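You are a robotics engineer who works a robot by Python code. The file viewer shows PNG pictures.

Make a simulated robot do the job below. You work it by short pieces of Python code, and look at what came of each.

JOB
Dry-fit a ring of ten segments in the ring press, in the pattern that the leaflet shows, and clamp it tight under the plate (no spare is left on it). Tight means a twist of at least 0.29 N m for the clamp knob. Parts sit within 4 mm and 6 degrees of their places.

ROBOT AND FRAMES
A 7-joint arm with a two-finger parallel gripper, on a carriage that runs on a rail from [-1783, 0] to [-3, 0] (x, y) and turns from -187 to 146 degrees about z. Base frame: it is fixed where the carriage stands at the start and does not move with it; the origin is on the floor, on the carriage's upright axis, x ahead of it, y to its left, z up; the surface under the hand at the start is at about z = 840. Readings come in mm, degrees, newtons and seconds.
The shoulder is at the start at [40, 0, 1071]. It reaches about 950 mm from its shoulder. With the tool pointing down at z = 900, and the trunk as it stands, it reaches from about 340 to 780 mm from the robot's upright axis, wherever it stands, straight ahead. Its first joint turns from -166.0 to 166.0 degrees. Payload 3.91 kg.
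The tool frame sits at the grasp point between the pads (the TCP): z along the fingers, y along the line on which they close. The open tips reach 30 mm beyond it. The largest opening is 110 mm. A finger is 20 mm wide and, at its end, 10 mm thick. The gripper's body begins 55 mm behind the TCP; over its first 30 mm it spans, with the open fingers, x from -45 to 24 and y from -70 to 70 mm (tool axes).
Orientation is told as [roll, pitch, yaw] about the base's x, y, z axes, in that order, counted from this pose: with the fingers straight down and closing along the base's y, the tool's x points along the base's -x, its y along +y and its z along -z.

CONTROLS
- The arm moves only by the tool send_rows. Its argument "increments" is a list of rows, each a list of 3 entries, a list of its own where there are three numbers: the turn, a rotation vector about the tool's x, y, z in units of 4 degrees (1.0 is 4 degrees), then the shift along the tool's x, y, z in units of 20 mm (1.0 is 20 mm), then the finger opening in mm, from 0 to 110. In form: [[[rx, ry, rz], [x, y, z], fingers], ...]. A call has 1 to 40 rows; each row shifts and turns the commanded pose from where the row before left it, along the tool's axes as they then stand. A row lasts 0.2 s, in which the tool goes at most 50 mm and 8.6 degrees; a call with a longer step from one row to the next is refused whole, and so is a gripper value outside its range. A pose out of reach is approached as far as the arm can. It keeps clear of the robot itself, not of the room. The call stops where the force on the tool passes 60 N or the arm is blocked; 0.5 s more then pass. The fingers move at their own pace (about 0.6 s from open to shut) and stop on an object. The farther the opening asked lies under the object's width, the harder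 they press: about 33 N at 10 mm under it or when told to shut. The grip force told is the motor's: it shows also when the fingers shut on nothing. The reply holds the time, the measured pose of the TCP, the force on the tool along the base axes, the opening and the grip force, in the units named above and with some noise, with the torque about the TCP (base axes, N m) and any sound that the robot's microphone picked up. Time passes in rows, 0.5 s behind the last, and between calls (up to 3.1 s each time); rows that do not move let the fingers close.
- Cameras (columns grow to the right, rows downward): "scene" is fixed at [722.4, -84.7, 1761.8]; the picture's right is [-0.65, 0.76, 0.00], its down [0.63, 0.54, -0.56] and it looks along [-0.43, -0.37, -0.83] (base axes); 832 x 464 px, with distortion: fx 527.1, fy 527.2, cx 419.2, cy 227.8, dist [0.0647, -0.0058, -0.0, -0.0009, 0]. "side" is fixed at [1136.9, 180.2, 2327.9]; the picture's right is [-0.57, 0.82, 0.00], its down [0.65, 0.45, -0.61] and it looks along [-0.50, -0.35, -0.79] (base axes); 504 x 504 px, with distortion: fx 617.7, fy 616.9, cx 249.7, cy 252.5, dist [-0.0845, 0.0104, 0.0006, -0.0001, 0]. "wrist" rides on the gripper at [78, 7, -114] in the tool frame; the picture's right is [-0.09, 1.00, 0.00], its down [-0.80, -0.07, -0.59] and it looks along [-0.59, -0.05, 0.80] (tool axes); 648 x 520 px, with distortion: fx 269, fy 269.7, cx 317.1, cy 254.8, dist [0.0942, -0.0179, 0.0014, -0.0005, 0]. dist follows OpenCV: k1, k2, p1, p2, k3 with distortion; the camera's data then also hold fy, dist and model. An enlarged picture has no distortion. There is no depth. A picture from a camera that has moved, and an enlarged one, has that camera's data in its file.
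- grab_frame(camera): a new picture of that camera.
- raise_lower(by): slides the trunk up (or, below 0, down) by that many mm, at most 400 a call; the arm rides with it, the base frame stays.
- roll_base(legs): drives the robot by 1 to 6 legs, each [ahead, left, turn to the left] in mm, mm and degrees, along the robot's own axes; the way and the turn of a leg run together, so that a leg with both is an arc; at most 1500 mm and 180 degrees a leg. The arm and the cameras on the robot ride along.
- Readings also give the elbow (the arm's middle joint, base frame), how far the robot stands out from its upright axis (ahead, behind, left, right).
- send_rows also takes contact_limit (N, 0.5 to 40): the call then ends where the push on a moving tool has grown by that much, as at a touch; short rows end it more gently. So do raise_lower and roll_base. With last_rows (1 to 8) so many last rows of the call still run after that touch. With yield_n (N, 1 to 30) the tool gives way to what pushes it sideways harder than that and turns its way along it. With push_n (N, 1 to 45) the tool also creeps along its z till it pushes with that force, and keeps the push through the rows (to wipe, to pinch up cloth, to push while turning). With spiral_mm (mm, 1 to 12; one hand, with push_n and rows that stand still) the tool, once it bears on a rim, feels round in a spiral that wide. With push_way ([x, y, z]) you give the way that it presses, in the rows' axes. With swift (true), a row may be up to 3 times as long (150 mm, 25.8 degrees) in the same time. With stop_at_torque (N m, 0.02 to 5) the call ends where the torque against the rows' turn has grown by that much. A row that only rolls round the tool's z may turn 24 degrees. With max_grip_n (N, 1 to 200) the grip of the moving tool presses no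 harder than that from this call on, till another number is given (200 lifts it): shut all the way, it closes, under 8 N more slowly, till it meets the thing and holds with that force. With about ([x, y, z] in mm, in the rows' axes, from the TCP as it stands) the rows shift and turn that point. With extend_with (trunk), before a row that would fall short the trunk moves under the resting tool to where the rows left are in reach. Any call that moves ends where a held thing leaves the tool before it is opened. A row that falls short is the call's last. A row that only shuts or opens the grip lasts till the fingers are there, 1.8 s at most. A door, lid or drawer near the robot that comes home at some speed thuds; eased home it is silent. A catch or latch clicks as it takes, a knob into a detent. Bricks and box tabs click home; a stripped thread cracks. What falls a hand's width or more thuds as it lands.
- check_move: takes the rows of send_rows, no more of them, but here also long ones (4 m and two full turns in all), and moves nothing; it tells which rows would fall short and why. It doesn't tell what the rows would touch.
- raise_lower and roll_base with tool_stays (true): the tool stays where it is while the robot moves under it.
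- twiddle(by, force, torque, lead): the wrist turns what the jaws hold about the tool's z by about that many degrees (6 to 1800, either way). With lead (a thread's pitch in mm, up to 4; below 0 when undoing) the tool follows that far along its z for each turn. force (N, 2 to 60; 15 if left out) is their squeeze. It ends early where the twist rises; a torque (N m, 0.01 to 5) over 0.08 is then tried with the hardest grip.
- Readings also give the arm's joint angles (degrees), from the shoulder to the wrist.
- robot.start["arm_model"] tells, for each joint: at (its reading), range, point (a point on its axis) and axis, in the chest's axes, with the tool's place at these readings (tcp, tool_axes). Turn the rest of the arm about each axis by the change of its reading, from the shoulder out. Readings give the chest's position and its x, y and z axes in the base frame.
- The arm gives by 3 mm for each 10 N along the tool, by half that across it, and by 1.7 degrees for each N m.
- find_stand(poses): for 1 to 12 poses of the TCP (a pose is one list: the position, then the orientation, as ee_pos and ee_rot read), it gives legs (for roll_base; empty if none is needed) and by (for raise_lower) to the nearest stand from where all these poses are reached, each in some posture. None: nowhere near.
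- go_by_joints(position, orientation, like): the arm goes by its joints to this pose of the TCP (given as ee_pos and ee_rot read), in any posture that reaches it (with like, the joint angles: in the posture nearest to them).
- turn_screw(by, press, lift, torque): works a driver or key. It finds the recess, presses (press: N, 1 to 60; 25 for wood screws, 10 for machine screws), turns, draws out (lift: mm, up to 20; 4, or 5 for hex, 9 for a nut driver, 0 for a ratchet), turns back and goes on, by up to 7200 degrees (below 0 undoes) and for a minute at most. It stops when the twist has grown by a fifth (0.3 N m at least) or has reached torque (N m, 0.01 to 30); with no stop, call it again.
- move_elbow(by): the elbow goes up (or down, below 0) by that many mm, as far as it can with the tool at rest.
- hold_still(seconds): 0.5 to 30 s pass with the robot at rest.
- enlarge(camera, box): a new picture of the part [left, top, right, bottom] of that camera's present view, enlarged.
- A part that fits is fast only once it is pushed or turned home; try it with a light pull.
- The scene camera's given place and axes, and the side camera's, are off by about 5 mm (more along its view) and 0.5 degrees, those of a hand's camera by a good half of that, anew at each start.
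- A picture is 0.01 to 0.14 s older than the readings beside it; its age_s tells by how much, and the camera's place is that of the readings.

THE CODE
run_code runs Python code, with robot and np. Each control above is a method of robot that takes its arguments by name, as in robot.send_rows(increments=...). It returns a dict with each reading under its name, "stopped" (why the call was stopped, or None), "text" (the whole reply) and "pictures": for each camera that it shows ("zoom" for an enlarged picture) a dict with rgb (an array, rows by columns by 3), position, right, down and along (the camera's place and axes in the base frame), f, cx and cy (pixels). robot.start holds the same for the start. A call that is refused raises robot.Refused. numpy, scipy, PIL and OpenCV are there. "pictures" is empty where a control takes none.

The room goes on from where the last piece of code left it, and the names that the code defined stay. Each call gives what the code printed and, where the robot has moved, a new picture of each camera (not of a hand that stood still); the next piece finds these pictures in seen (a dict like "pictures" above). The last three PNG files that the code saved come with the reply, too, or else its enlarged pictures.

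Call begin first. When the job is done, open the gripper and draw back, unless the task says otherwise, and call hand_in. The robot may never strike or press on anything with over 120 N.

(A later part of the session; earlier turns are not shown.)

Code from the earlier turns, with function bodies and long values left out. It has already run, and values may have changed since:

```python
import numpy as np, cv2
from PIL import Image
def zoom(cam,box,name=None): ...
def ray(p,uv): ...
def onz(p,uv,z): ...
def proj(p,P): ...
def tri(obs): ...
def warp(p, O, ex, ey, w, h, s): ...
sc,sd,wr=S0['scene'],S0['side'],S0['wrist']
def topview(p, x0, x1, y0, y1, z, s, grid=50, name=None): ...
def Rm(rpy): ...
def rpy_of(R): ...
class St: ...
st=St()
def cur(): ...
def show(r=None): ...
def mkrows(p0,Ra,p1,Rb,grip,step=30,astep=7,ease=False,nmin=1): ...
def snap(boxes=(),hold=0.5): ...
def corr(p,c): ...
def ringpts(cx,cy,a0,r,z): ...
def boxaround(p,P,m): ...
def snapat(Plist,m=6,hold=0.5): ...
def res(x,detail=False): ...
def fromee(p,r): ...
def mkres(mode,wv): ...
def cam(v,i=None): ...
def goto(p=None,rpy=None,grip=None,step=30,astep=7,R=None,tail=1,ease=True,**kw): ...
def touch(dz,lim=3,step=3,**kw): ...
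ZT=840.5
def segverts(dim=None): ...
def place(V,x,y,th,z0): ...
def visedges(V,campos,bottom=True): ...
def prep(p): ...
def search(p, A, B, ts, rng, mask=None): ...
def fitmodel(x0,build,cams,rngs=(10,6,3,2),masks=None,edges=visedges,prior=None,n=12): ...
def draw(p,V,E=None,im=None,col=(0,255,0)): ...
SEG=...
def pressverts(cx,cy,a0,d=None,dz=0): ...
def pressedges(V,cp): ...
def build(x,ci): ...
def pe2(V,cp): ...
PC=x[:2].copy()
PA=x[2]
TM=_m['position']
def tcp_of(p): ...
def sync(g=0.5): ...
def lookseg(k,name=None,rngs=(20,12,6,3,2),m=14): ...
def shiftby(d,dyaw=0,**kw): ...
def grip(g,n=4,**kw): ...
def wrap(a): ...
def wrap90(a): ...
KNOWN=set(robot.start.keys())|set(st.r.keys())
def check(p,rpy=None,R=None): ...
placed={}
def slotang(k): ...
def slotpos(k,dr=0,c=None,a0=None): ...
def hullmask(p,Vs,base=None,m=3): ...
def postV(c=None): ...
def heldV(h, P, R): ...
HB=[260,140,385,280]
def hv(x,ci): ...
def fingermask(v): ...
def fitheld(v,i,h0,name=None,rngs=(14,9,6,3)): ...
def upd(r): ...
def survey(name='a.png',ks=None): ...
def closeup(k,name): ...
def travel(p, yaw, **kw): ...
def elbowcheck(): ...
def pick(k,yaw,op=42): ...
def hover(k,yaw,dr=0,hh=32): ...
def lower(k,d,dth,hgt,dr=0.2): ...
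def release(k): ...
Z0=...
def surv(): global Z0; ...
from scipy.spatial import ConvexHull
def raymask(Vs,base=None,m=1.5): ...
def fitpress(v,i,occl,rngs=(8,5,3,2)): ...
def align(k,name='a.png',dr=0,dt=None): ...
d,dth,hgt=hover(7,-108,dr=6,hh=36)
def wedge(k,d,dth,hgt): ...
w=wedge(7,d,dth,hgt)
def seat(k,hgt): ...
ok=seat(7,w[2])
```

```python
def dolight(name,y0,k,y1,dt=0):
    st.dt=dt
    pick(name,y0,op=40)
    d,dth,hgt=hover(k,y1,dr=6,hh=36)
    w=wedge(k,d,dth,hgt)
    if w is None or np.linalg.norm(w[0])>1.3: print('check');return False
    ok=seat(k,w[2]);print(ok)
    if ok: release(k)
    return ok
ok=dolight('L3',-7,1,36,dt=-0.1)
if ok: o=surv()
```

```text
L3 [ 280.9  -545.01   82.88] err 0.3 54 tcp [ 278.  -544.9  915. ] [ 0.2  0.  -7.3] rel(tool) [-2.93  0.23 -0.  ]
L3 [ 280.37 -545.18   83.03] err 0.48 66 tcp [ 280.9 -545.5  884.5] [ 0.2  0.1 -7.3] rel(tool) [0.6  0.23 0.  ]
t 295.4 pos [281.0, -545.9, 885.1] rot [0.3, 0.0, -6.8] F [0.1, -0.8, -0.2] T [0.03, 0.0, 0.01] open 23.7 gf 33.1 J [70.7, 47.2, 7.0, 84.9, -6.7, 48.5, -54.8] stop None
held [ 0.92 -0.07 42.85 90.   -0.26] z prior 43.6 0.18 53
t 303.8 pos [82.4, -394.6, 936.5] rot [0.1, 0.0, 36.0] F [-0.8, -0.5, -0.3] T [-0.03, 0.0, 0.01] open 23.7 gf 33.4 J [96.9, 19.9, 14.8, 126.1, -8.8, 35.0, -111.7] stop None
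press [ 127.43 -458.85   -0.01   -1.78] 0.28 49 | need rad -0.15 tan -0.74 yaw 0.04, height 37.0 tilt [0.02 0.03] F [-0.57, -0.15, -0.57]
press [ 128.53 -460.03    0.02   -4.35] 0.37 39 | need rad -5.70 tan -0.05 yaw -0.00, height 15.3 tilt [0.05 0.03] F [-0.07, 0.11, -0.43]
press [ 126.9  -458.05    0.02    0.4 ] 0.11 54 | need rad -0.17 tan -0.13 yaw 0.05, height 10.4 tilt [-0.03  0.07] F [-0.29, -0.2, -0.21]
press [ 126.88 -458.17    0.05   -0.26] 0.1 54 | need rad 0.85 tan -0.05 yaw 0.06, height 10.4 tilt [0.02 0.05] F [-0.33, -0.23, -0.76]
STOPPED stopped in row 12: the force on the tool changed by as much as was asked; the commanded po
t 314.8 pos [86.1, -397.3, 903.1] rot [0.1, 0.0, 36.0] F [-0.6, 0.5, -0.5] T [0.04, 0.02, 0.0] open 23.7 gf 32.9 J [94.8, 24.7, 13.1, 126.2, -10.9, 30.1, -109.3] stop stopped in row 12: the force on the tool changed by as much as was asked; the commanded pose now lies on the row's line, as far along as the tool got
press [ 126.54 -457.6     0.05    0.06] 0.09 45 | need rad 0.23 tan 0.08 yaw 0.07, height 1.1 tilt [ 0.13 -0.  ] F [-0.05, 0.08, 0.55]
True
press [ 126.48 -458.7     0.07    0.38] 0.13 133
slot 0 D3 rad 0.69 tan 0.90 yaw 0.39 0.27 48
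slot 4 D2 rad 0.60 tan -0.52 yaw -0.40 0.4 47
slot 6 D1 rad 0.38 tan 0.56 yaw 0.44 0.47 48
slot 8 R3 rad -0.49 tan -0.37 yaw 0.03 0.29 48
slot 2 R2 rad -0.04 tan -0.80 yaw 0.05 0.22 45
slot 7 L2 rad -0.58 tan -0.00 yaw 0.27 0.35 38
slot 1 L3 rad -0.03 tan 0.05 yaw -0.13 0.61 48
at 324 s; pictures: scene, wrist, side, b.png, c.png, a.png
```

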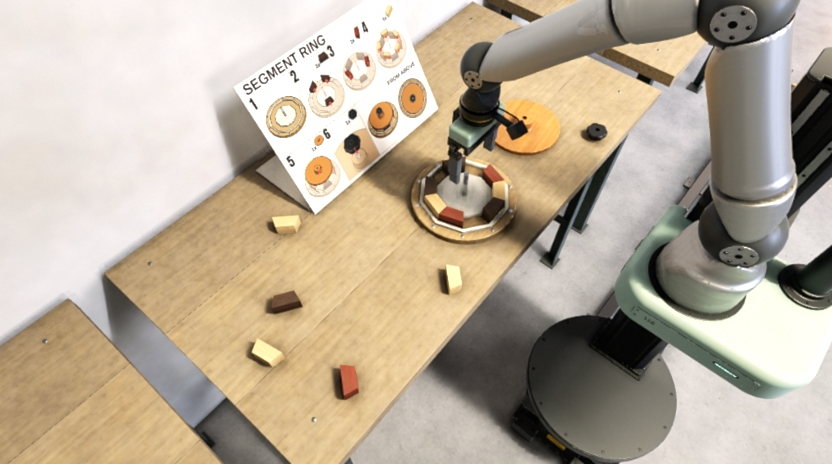

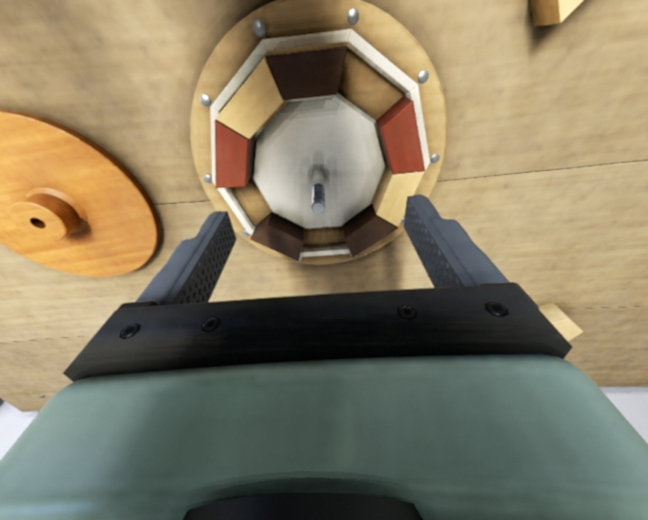

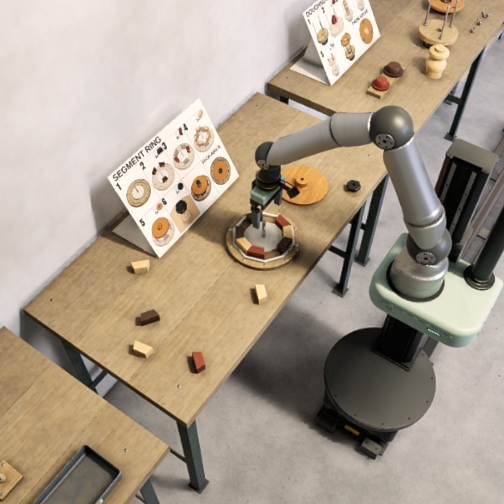

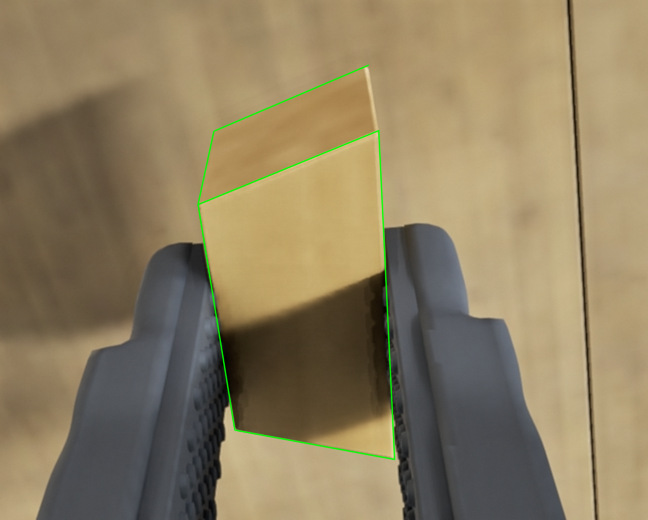

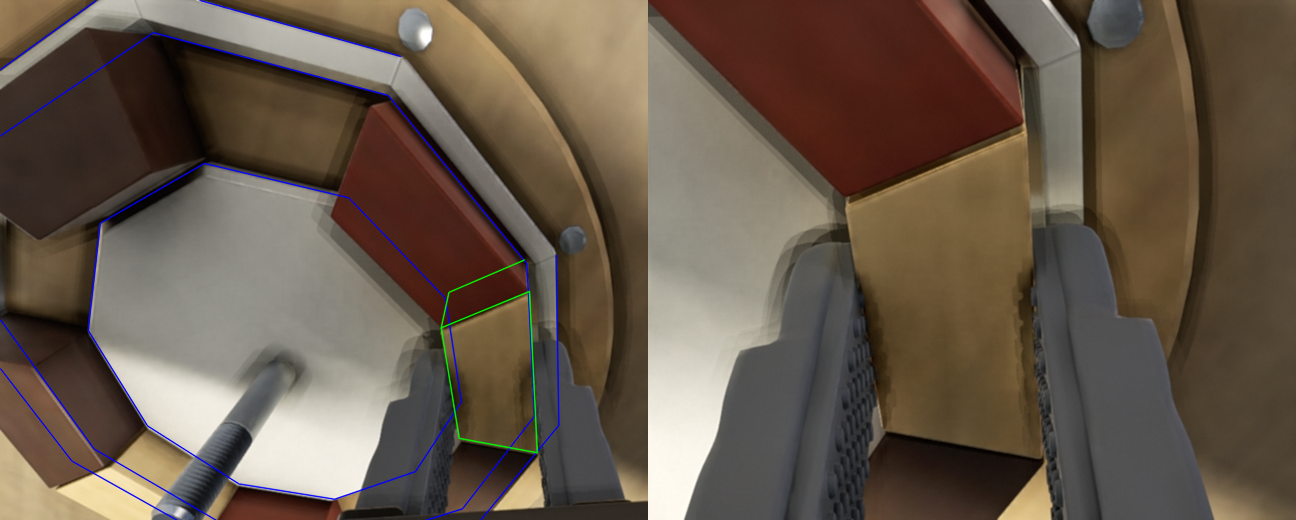

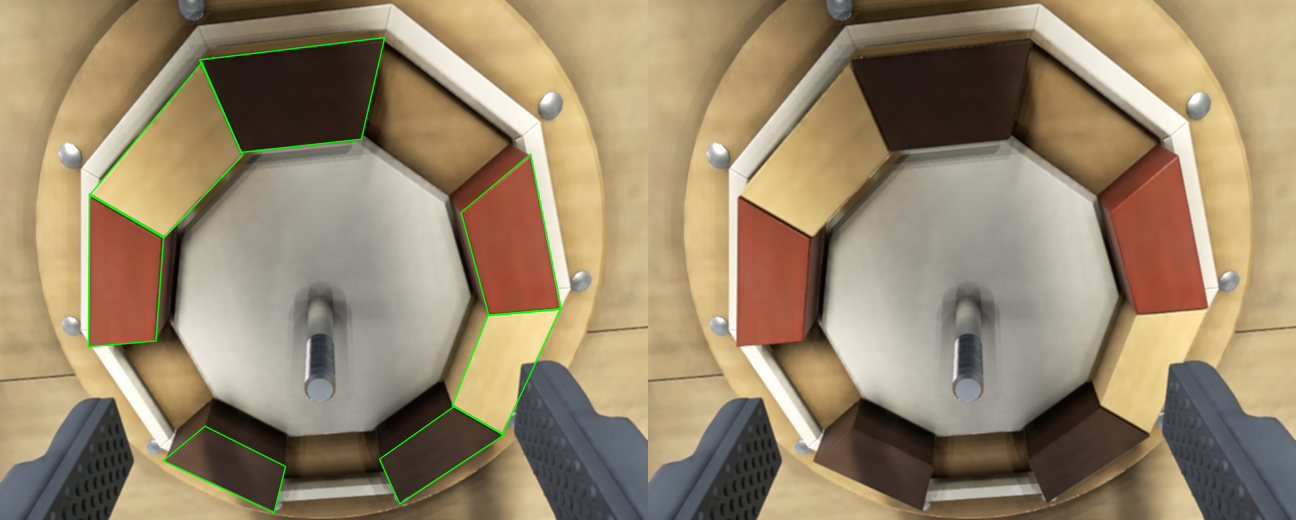

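```python
def fitpress(v,i,occl,rngs=(5,3,2)):
    p=cam(v,i)
    Vs=list(occl)+[postV()]+[place(segverts(),*slotpos(k),slotang(k),861) for k in placed]
    mk=raymask(Vs,fingermask(v),2.5)
    best=None
    for rg,w in [((5,3,2),.5),((8,5,3,2),.25),((3,2),.25)]:
        x,e,n=fitmodel([PC[0],PC[1],PA,0],lambda x,ci:pressverts(x[0],x[1],x[2],dz=x[3]),[p],rg,[mk],edges=pe2,n=12,prior=lambda x:np.r_[x[3]/w,(x[2]-PA)/.15])
        if abs(x[3])<1.5 and np.linalg.norm(x[:2]-PC)<2 and (best is None or n>best[2]): best=(x,e,n)
    if best is None: print('press fit failed',x);best=(np.r_[PC,PA,0],9,0)
    return best
ok=dolight('L1',-133.6,9,-36,dt=0.1)
if ok: o=surv()
```

```text
L1 [ 299.   -350.77  -43.09] err 0.57 64 tcp [ 300.1 -349.2  914.3] [   0.     0.  -133.4] rel(tool) [-1.9   0.25 -0.  ]
L1 [ 298.82 -350.8   -43.79] err 0.41 69 tcp [ 299.1 -350.2  884.6] [  -0.    -0.  -133.4] rel(tool) [-0.68  0.21 -0.  ]
t 333.5 pos [299.1, -350.8, 884.3] rot [0.0, 0.0, -133.4] F [-1.0, -0.6, -0.6] T [0.01, 0.01, -0.03] open 23.9 gf 33.3 J [46.8, 30.1, -7.9, 120.0, 7.8, 30.5, 73.0] stop None
held [-0.36 -0.24 42.85 89.99 -0.35] z prior 43.2 0.23 53
t 342.5 pos [173.6, -395.4, 936.7] rot [-0.1, 0.1, -36.0] F [0.9, 0.0, -0.8] T [0.03, -0.01, 0.02] open 23.9 gf 33.0 J [74.0, 21.4, 3.1, 122.6, -2.1, 36.1, -33.4] stop None
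press [ 128.   -459.72    0.07   -0.54] 0.16 46 | need rad -0.13 tan -1.22 yaw 0.08, height 35.9 tilt [-0.09  0.08] F [0.01, 0.16, -0.38]
press [ 126.64 -458.56    0.06    0.24] 0.05 33 | need rad -2.64 tan 0.87 yaw 0.06, height 12.4 tilt [-0.11  0.12] F [0.25, 0.0, -0.22]
press [ 126.86 -458.93    0.05    0.55] 0.11 34 | need rad -2.94 tan -0.06 yaw 0.08, height 12.2 tilt [-0.13  0.06] F [0.03, -0.05, -0.65]
press [ 127.18 -458.96    0.08   -0.34] 0.17 47 | need rad 0.88 tan -0.11 yaw 0.09, height 12.0 tilt [-0.06  0.1 ] F [0.28, -0.19, -0.29]
STOPPED stopped in row 16: the force on the tool changed by as much as was asked; the commanded po
t 354.2 pos [169.7, -399.9, 901.8] rot [-0.1, 0.1, -36.0] F [-0.3, 0.8, 0.1] T [0.0, -0.03, 0.02] open 23.9 gf 33.3 J [74.2, 26.1, 2.6, 122.6, -2.3, 31.3, -33.8] stop stopped in row 16: the force on the tool changed by as much as was asked; the commanded pose now lies on the row's line, as far along as the tool got
press [ 127.01 -458.65    0.05    0.08] 0.11 27 | need rad 0.37 tan -0.45 yaw 0.07, height 0.8 tilt [-0.11  0.18] F [-0.07, -0.06, 0.51]
True
press [ 126.65 -458.41    0.02   -0.22] 0.1 111
slot 0 D3 rad 0.59 tan 0.81 yaw 0.36 0.3 48
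slot 4 D2 rad 0.54 tan -0.56 yaw -0.35 0.35 47
slot 6 D1 rad 0.39 tan 0.55 yaw 0.38 0.49 48
slot 8 R3 rad -0.52 tan 1.03 yaw -0.06 0.31 36
slot 2 R2 rad -0.02 tan -0.82 yaw 0.02 0.22 47
slot 7 L2 rad -0.57 tan -0.04 yaw 0.38 0.35 39
slot 1 L3 rad 0.06 tan -0.01 yaw -0.12 0.47 48
slot 9 L1 rad 0.10 tan 0.42 yaw -0.06 0.43 48
at 362 s; pictures: scene, wrist, side, b.png, c.png, a.png
```

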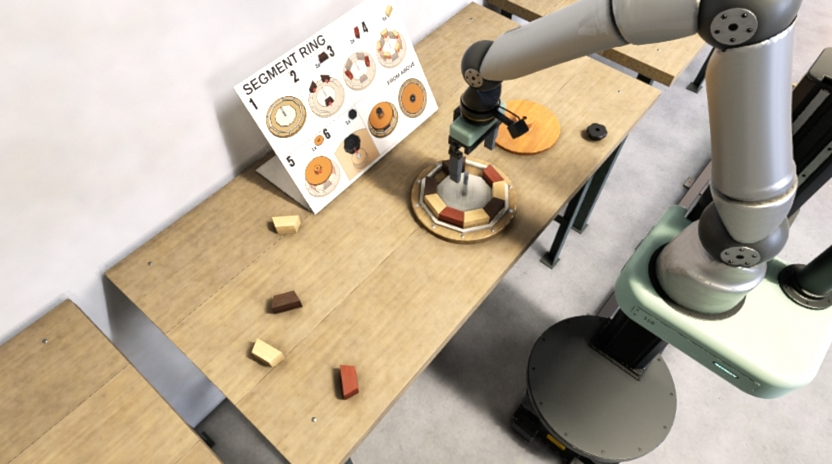

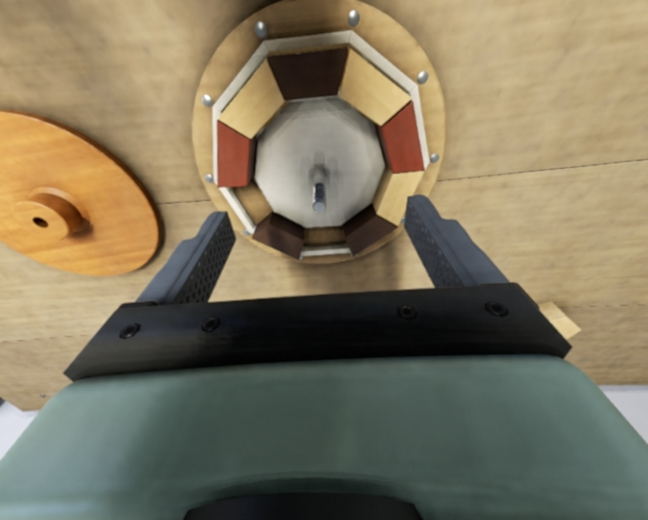

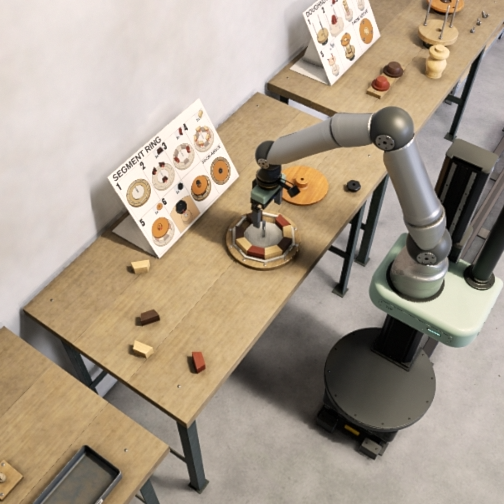

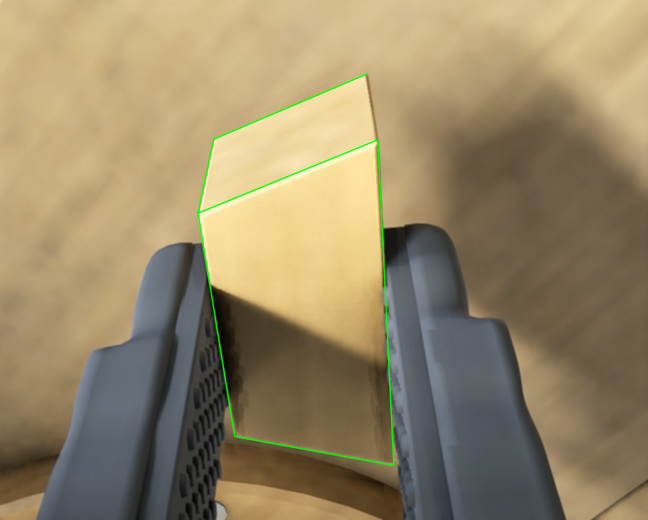

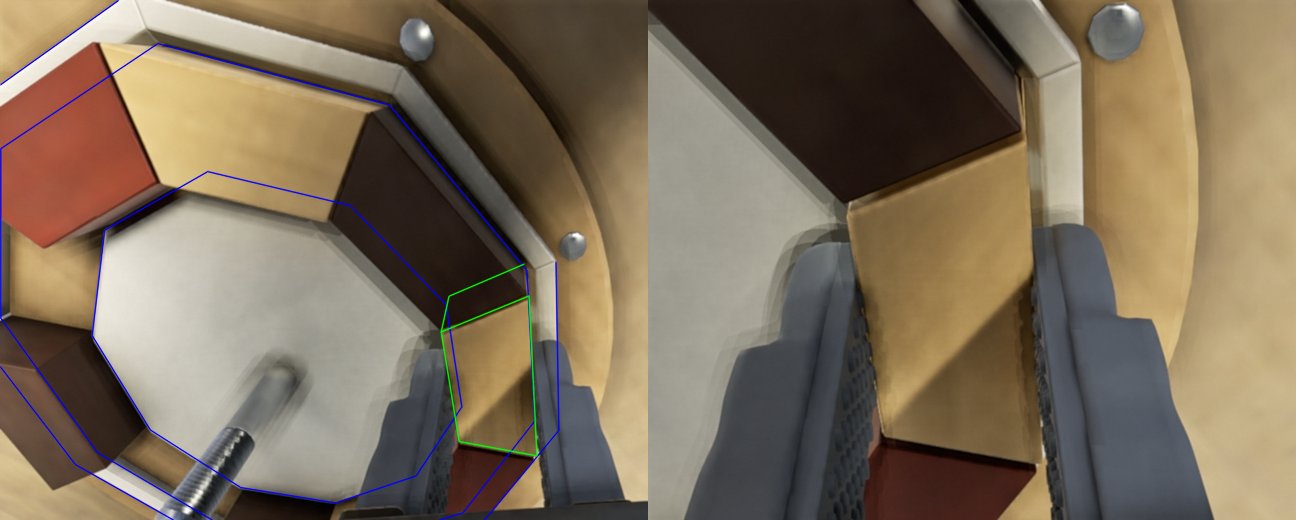

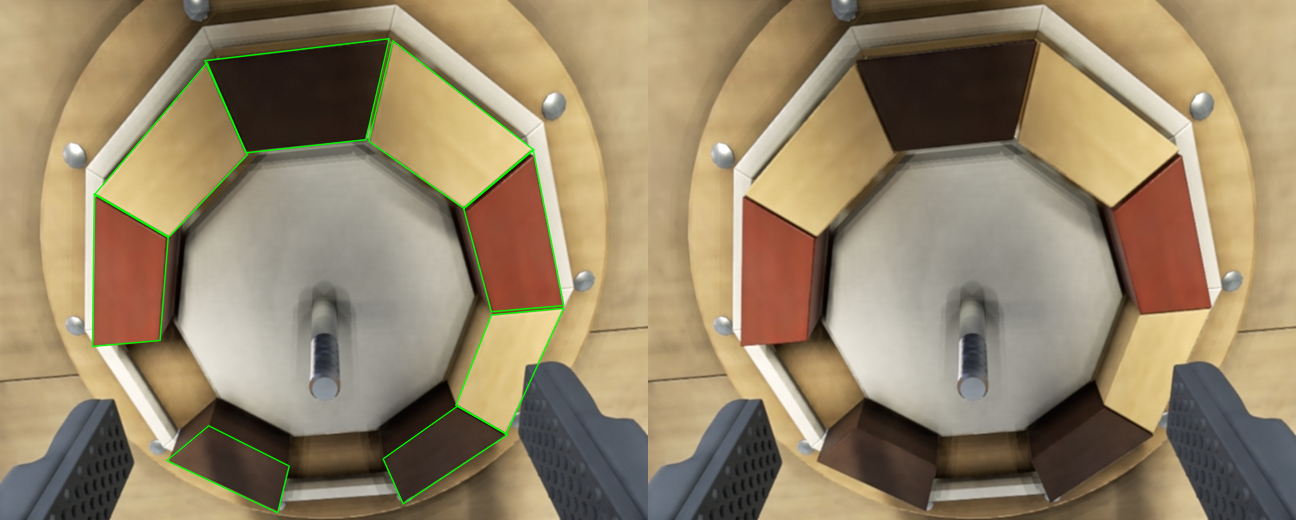

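```python
lv=[]
for pos,yaw in [([400,-560,1010],-100),([470,-520,1000],-60)]:
    travel(pos,yaw,grip=40);v=snap([[60,100,400,330]]);lv.append(v)
Image.fromarray(np.hstack([v['z'][0]['rgb'] for v in lv])).save('a.png')
for xx in (360,365,370): print(xx,[np.round(sc['position']+ray(sc,uv)*(xx-sc['position'][0])/ray(sc,uv)[0],1) for uv in [(235,86),(316,213)]])
p=cam(lv[1]);P,R=tcp_of(p)
# ends of the black rail, taken at tool x = 24
for uv in [(66,374),(118,310),(514,285),(571,347)]:
    d=R.T@ray(p,uv);print(uv,np.round(TM+d*(24-TM[0])/d[0],1))
zs=zoom('scene',[220,70,340,220],'b.png')
x,e,n=fitmodel(SEG['L4'],lambda x,ci:place(segverts(),*x,ZT),[cam(lv[1])],(8,5,3,2),[fingermask(lv[1])]);print(x,e,n)
Image.fromarray(draw(cam(lv[1]),place(segverts(),*x,ZT))).save('c.png')
```

```text
360 [array([ 360. , -834.9, 1102.6]), array([ 360. , -684.2,  843. ])]
365 [array([ 365. , -824.6, 1111.7]), array([ 365. , -675.9,  855.7])]
370 [array([ 370. , -814.2, 1120.8]), array([ 370. , -667.7,  868.4])]
(66, 374) [ 24.  -51.7 -79.2]
(118, 310) [ 24.  -51.9 -61.3]
(514, 285) [ 24.   52.7 -61.2]
(571, 347) [ 24.   53.  -78.9]
[ 635.16697475 -511.15133334  190.66142065] 0.1468366586066186 58
at 368 s; pictures: scene, wrist, side, a.png, b.png, c.png
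```

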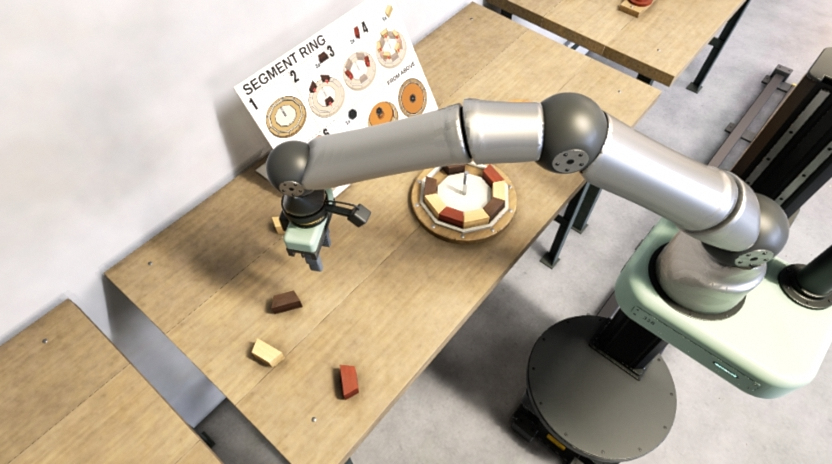

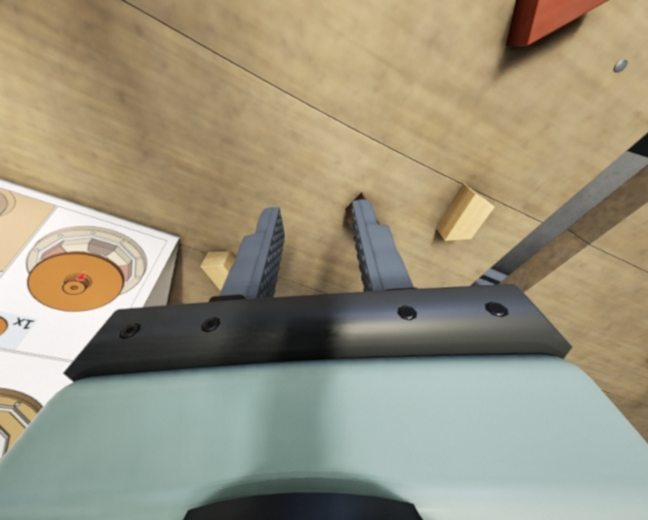

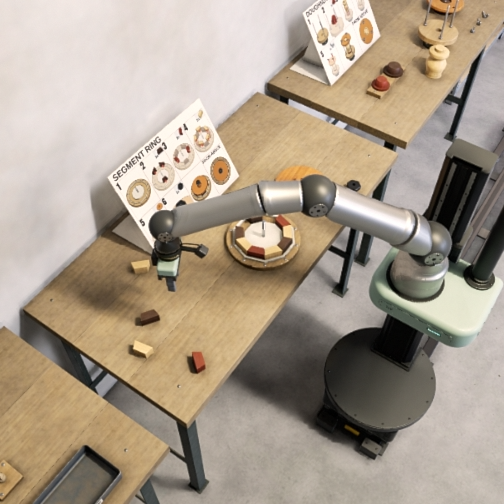

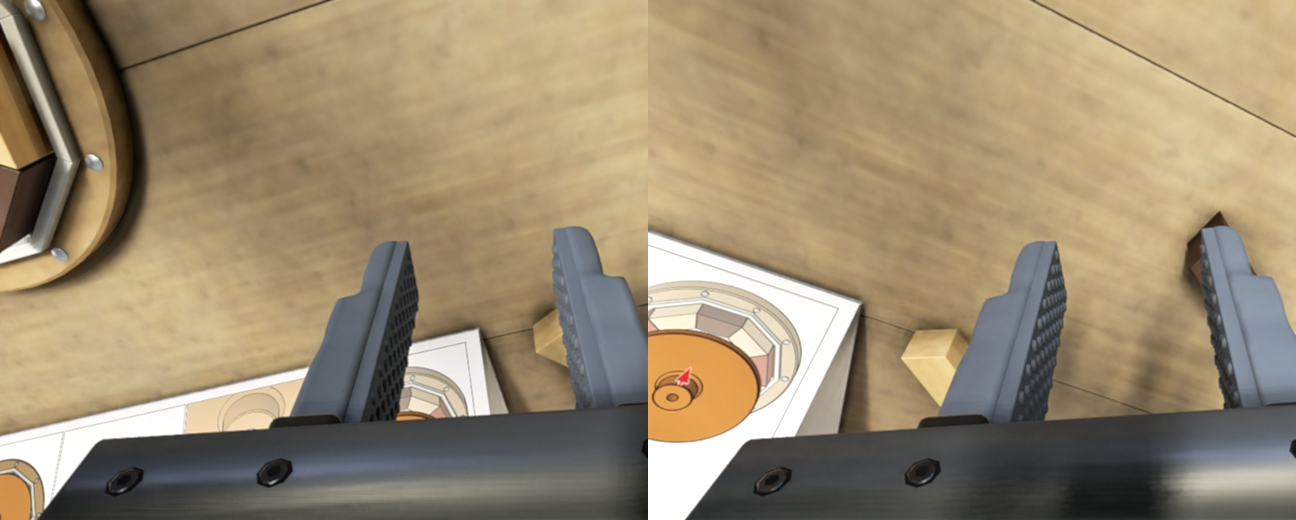

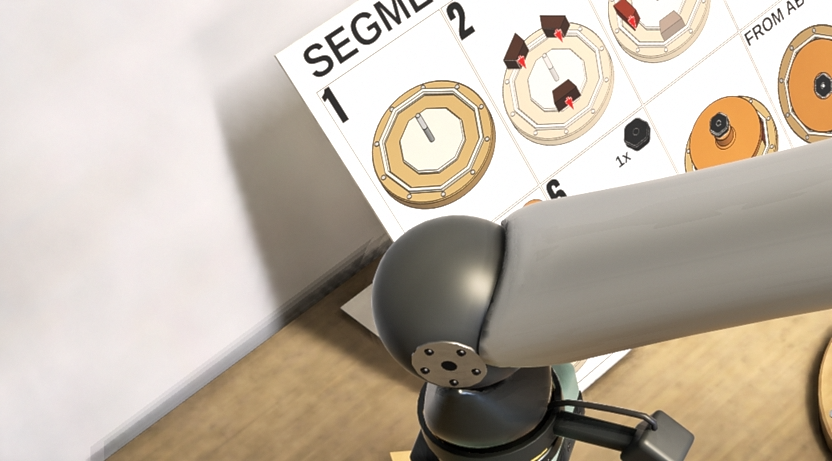

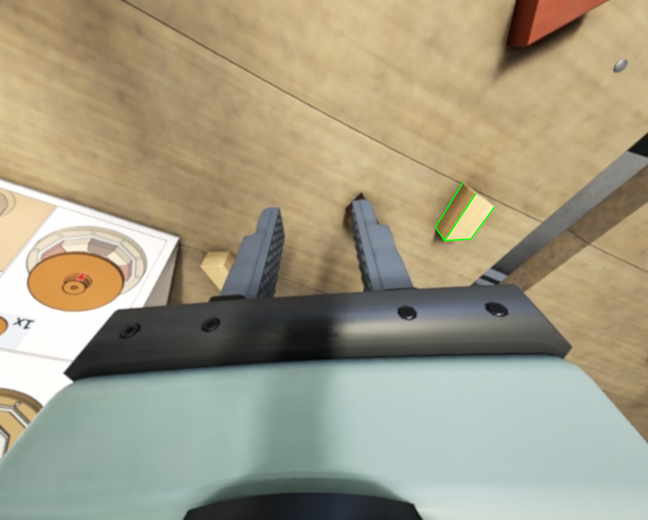

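```python
SEG['L4']=tuple(x)
print(tri([(cam(lv[0],0),(479,328)),(cam(lv[1],0),(862-648,301))]))
def leanpose(xy,yaw,phi=19,back=0,zg=860.):
    R=Rm([0,-phi,yaw]);return np.array([xy[0],xy[1],zg])-R[:,2]*(22+back),R
x=SEG['L4'];yaw=wrap(x[2]+90)
for b in (70,35,0):
    P,R=leanpose(x,yaw,back=b);print(b,np.round(P),check(P,R=R))
P,R=leanpose(x,yaw,back=75)
goto(P+[-30,20,30],R=R,grip=42);st.yaw=yaw
P,R=leanpose(x,yaw,back=45);goto(P,R=R,step=15);show()
x,P,R,v=lookseg('L4','a.png')
```

```text
(array([ 363.6499615 , -676.568818  ,  844.76407476]), [array([0.3, 0.1]), array([-0.3, -0.3])])
70 [ 630. -482.  947.] every row is in reach
35 [ 632. -493.  914.] every row is in reach
0 [ 634. -504.  881.] every row is in reach
t 370.9 pos [632.1, -490.4, 923.2] rot [0.1, -19.1, -79.4] F [0.5, 0.5, 0.2] T [0.0, 0.01, 0.01] open 42.0 gf 0.1 J [33.1, 66.4, -9.0, 41.1, -5.5, 58.8, 45.9] stop None
L4 [ 635.15 -512.17  191.6 ] err 0.72 61 tcp [ 632.6 -489.6  923.9] [  0.2 -19.1 -79.4] rel(tool) [-21.44  -1.63   7.42]
at 371 s; pictures: scene, wrist, side, a.png
```

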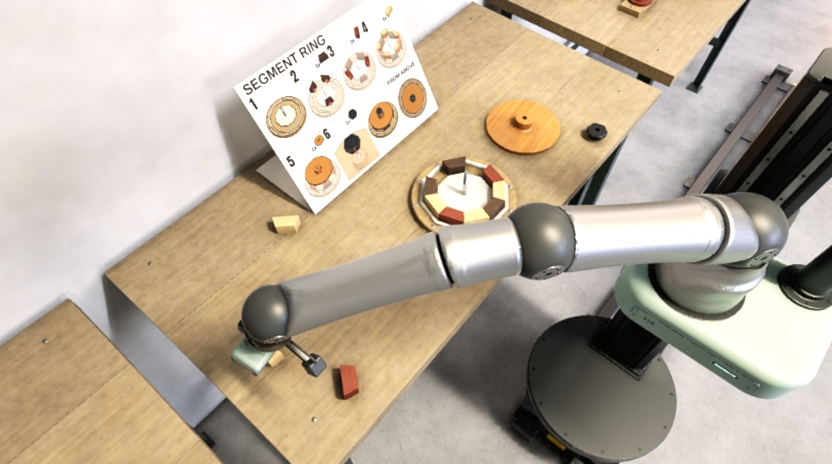

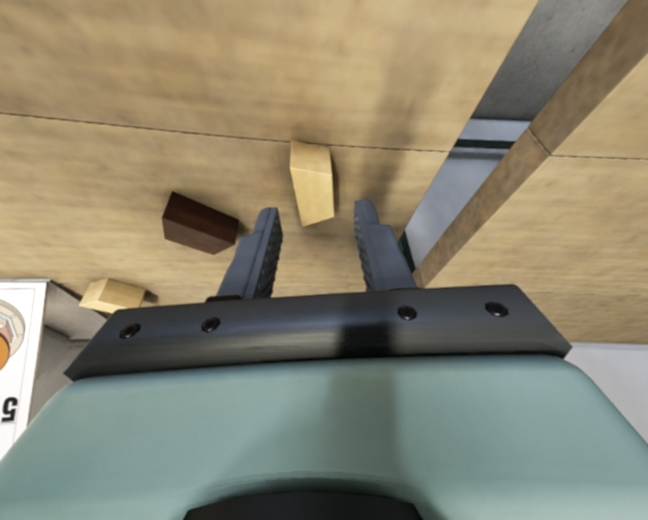

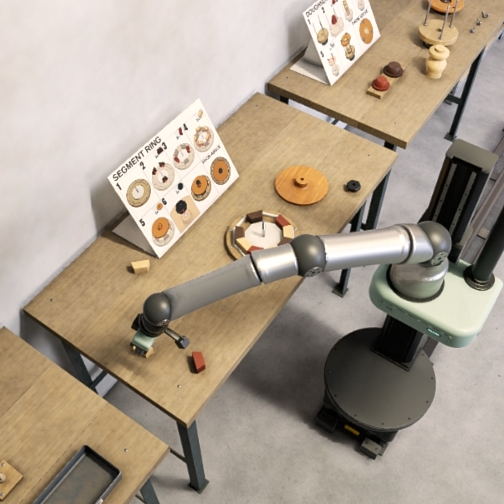

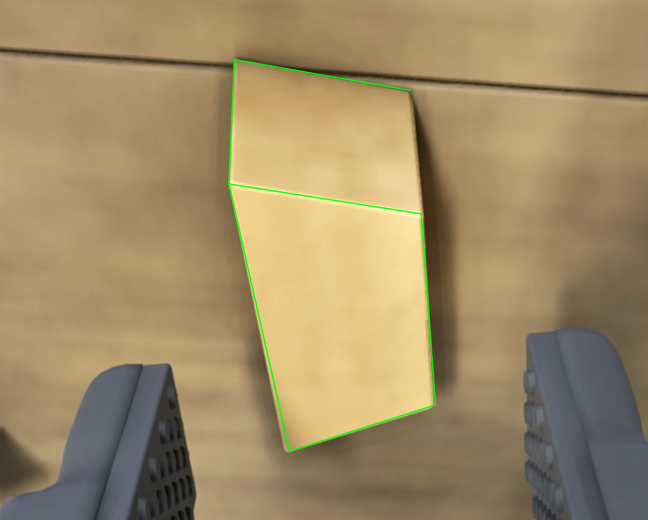

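```python
def leanpick(k,x,P):
    SEG[k]=tuple(x);yaw=wrap(x[2]+90)
    Pt,R=leanpose(x,yaw)
    r=goto(st.cp+(Pt-P),R=R,step=4,ease=False,contact_limit=4);show();assert not r['stopped']
    x,P,R,v=lookseg(k,'a.png',rngs=(12,8,4,2))
    G=P+R[:,2]*22;assert np.linalg.norm(G[:2]-x[:2])<5
    grip(0,5);r=upd(robot.hold_still(seconds=.5));show();assert 22<r['opening']<26
    st.zl=r['ee_pos'][2];st.yaw=yaw
    back=-st.cR[:,2]*[1,1,0]
    shiftby(back*30+[0,0,25],step=8);show()
def leandrop(k,xy,yaw):
    Pt,R=leanpose(xy,yaw)
    goto(Pt+[0,0,45],R=R);sync()
    goto(np.r_[Pt[:2],st.zl+7],R=R,step=12)
    r=touch(12,3,1.0);show();assert r['stopped']
    grip(42,4)
    shiftby(-st.cR[:,2]*40,step=10);shiftby([0,0,50])
    SEG[k]=(xy[0],xy[1],yaw-90);st.yaw=yaw
leanpick('L4',x,P)
shiftby([-60,20,35])
leandrop('L4',(390,-420),-72)
x,P,R,v=lookseg('L4','b.png');SEG['L4']=tuple(x)
```

```text
t 374.4 pos [630.3, -504.5, 880.0] rot [0.2, -19.1, -78.3] F [-0.3, -0.1, -0.4] T [0.05, 0.01, 0.0] open 42.0 gf 0.1 J [34.5, 71.7, -8.6, 37.2, -5.2, 57.0, 44.5] stop None
L4 [ 634.09 -513.14  191.05] err 0.2 60 tcp [ 631.3 -504.5  880.1] [  0.1 -19.1 -78.4] rel(tool) [-8.54  0.94  2.96]
t 376.7 pos [630.5, -504.5, 880.1] rot [0.2, -19.1, -78.3] F [-0.1, -0.8, -0.2] T [-0.02, -0.03, 0.01] open 23.7 gf 33.1 J [34.5, 71.7, -8.7, 37.2, -5.2, 57.0, 44.5] stop None
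t 378.2 pos [629.1, -494.1, 906.5] rot [0.2, -19.1, -78.3] F [0.7, -0.5, -0.5] T [0.01, -0.01, 0.03] open 23.7 gf 32.6 J [33.7, 67.8, -8.9, 41.1, -5.2, 57.1, 44.7] stop None
STOPPED stopped in row 10: the force on the tool changed by as much as was asked; the commanded po
t 385.7 pos [387.4, -412.9, 880.3] rot [0.2, -19.2, -72.2] F [-0.7, 0.0, 0.4] T [-0.04, 0.04, 0.01] open 23.7 gf 33.1 J [38.6, 36.1, -10.3, 111.4, -7.5, 15.8, 33.0] stop stopped in row 10: the force on the tool changed by as much as was asked; the commanded pose now lies on the row's line, as far along as the tool got
L4 [ 390.54 -422.   -162.43] err 0.74 59 tcp [ 382.4 -401.9  968.6] [  0.1 -19.  -72.2] rel(tool) [-20.41   1.59   7.03]
at 390 s; pictures: scene, wrist, side, a.png, b.png
```

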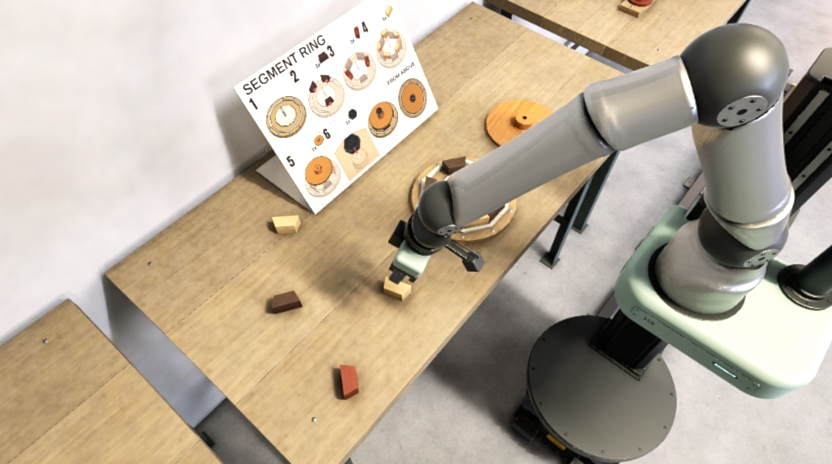

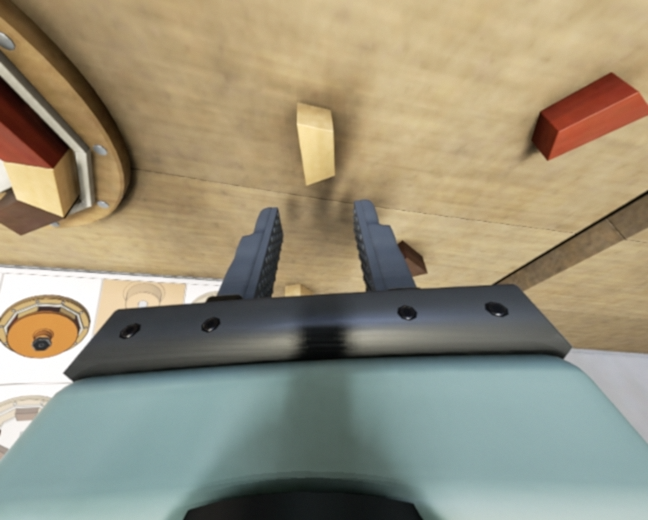

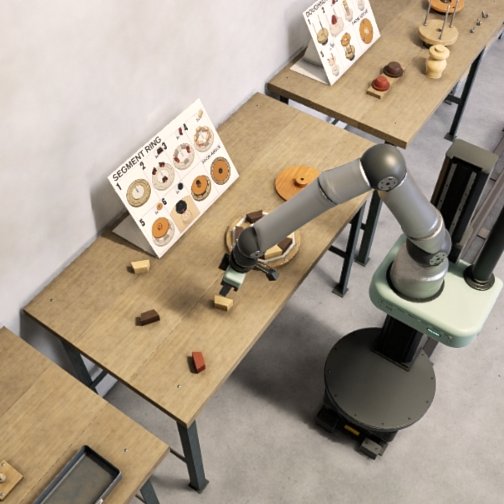

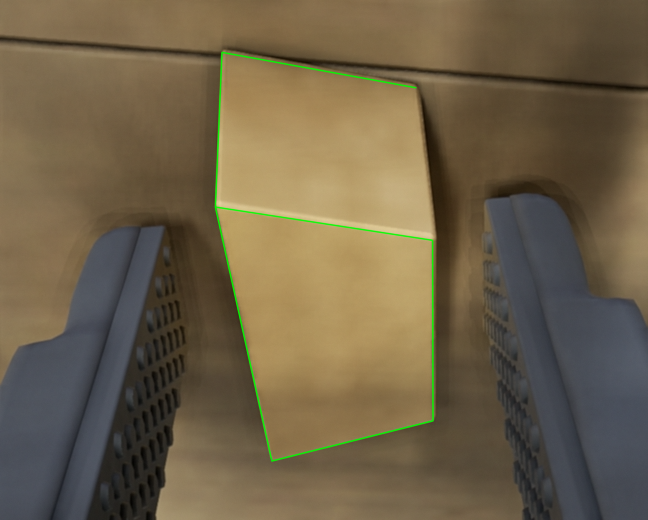

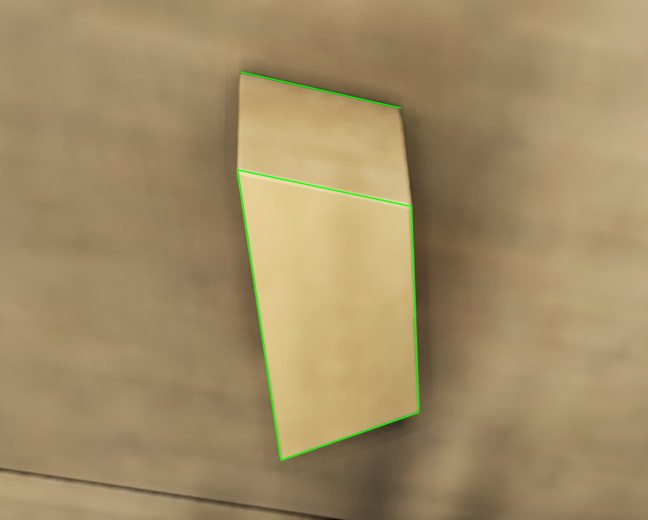

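```python
ok=dolight('L4',-72,3,-72,dt=-0.6)
if ok: o=surv()
```

```text
L4 [ 391.56 -421.37 -162.51] err 0.38 72 tcp [ 392.1 -421.4  914.2] [ -0.1  -0.  -71.9] rel(tool) [ 0.18 -0.5   0.  ]
L4 [ 390.74 -422.91 -162.36] err 0.38 72 tcp [ 390.5 -423.5  884.9] [ -0.2  -0.1 -72.4] rel(tool) [ 0.51  0.45 -0.  ]
t 398.6 pos [390.3, -423.5, 885.1] rot [0.0, -0.1, -73.0] F [0.3, -0.9, 0.8] T [0.0, -0.02, -0.03] open 23.8 gf 33.5 J [47.4, 41.2, -4.0, 96.5, 3.7, 42.4, 19.8] stop None
held [  0.84  -0.29  44.16 -90.08   1.1 ] z prior 43.8 0.23 53
{'stops so far': '1, the hardest at 85 N'}
STOPPED stopped in row 12: the force on the tool passed its limit at 85 N (the readings are from a
{'stops so far': '1, the hardest at 85 N'}
OFF by [ 3.2 -0.2 -5.3]
t 408.0 pos [56.2, -484.5, 933.4] rot [-0.1, 0.2, -72.2] F [-0.3, 0.5, -0.1] T [-0.05, 0.02, -0.02] open 0.0 gf 25.0 J [80.6, 29.4, -9.4, 109.3, 6.6, 42.0, -21.5] stop None
{'stops so far': '1, the hardest at 85 N'}
press [ 126.32 -459.22    0.05   -0.48] 0.13 33 | need rad 2.98 tan -1.42 yaw 0.16, height 32.0 tilt [-0.23  0.23] F [0.3, -0.17, 0.55]
{'stops so far': '1, the hardest at 85 N'}
OFF by [ 2.5  0.6 -3.6]
{'stops so far': '1, the hardest at 85 N'}
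OFF by [ 3.1 -0.9 -3.6]
{'stops so far': '1, the hardest at 85 N'}
press [ 126.38 -459.09    0.05    0.09] 0.08 21 | need rad -3.87 tan 0.72 yaw -0.36, height 13.0 tilt [-0.24  0.2 ] F [-0.1, 0.08, -0.18]
{'stops so far': '1, the hardest at 85 N'}
OFF by [ 3.   0.9 -4. ]
{'stops so far': '1, the hardest at 85 N'}
press [ 126.8  -458.1     0.05   -0.18] 0.09 29 | need rad -1.92 tan -0.02 yaw 0.14, height 12.4 tilt [-0.26  0.17] F [-0.26, -0.55, -0.15]
{'stops so far': '1, the hardest at 85 N'}
OFF by [ 3.8  0.9 -4.2]
{'stops so far': '1, the hardest at 85 N'}
press [ 126.28 -458.29    0.04    0.1 ] 0.18 35 | need rad 0.29 tan -0.26 yaw 0.10, height 12.3 tilt [-0.22  0.15] F [-0.17, -0.03, -0.06]
{'stops so far': '1, the hardest at 85 N'}
OFF by [ 4.3  1.3 -4.9]
t 419.5 pos [59.7, -481.4, 898.9] rot [-0.3, 0.1, -72.1] F [-0.6, 0.1, -0.5] T [-0.02, 0.0, 0.0] open 0.0 gf 25.8 J [80.8, 33.0, -8.8, 110.6, 7.6, 37.1, -22.0] stop None
{'stops so far': '1, the hardest at 85 N'}
press [ 126.96 -458.83    0.05   -0.11] 0.08 20 | need rad 0.54 tan 0.38 yaw 0.11, height -3.9 tilt [-0.22  0.18] F [-0.09, -0.42, -0.15]
False
at 420 s; hardest force stop 85 N; pictures: scene, wrist, side, a.png, b.png, c.png
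```

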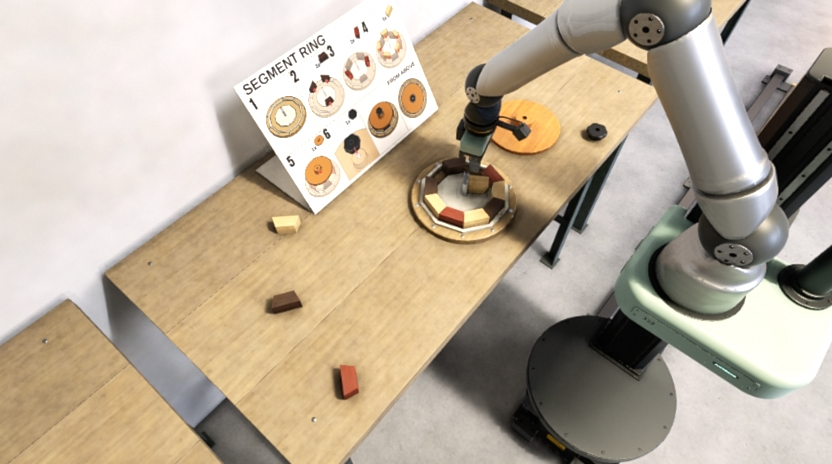

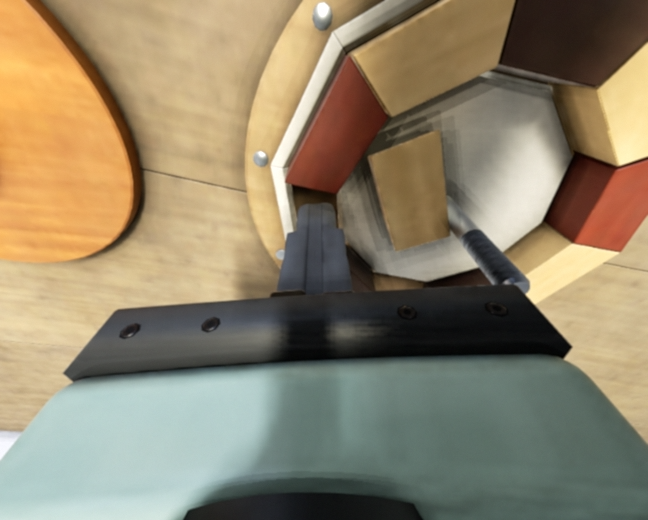

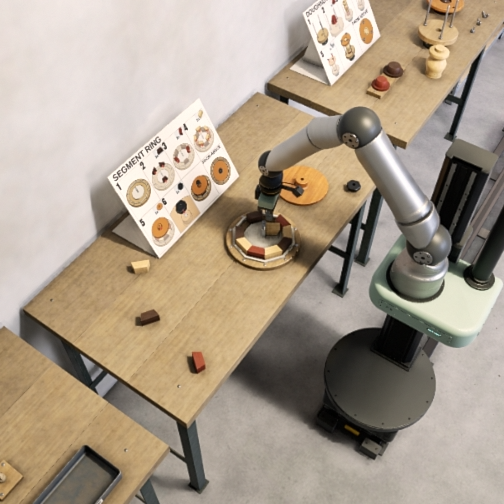

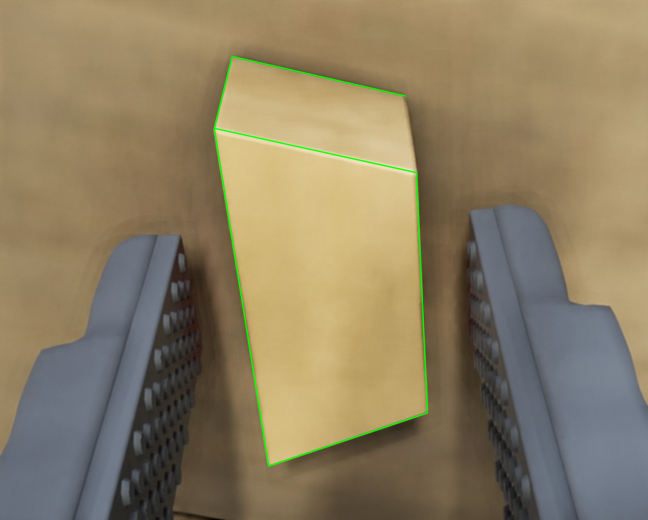

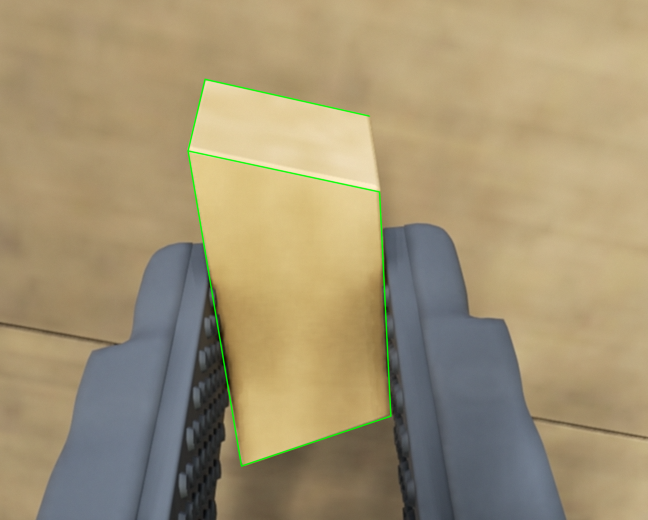

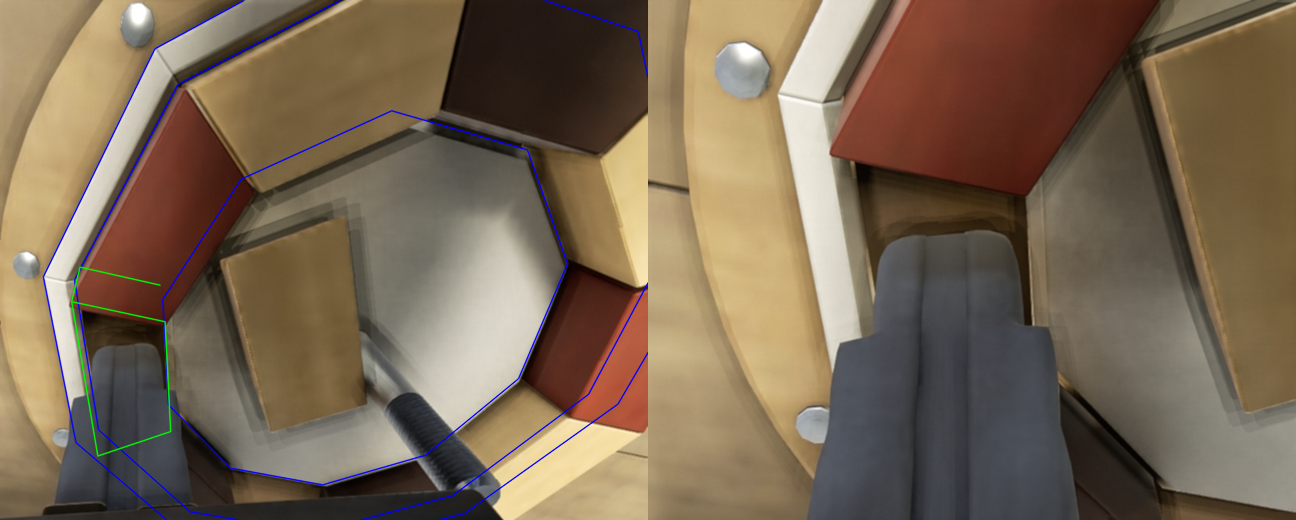

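```python
KNOWN.add('stops so far')
ZC=1010
_goto0=goto
def goto(*a,**kw):
    r=_goto0(*a,**kw)
    if r['stopped'] and 'changed by as much' not in r['stopped']: raise RuntimeError(r['stopped'])
    return r
st.cp,st.cR=cur()
shiftby([0,0,30],step=8);goto([st.cp[0],st.cp[1],ZC],step=20);sync(.7)
st.yaw=-72
o=surv();show()
v=snapat([ringpts(PC[0],PC[1],0,70,880)]);vA=v
topview(cam(v,0),50,200,-530,-385,893,6,grid=10,name='b.png')
zoom('scene',[420,150,510,230],'c.png');
```

```text
press [ 125.91 -458.57    0.01   -0.11] 0.11 125
slot 0 D3 rad 0.71 tan 0.90 yaw -0.04 0.16 48
slot 4 D2 rad 0.53 tan -0.51 yaw -0.39 0.32 46
slot 6 D1 rad 0.41 tan 0.57 yaw 0.39 0.5 48
slot 8 R3 rad -0.47 tan -0.35 yaw 0.07 0.28 48
slot 2 R2 rad 0.37 tan -0.96 yaw -0.02 0.2 47
slot 7 L2 rad -0.59 tan 0.00 yaw 0.29 0.33 39
slot 1 L3 rad 0.12 tan -0.04 yaw -0.03 0.6 48
slot 9 L1 rad 0.10 tan 0.55 yaw -0.02 0.32 48
t 425.4 pos [126.5, -449.6, 1000.2] rot [-0.3, 0.1, -90.0] F [0.4, -0.5, -0.3] T [0.03, -0.01, -0.02] open 100.5 gf 0.0 J [67.7, 20.1, -13.6, 111.7, 5.8, 49.1, 5.7] stop None
at 426 s; pictures: scene, wrist, side, a.png, b.png, c.png
```

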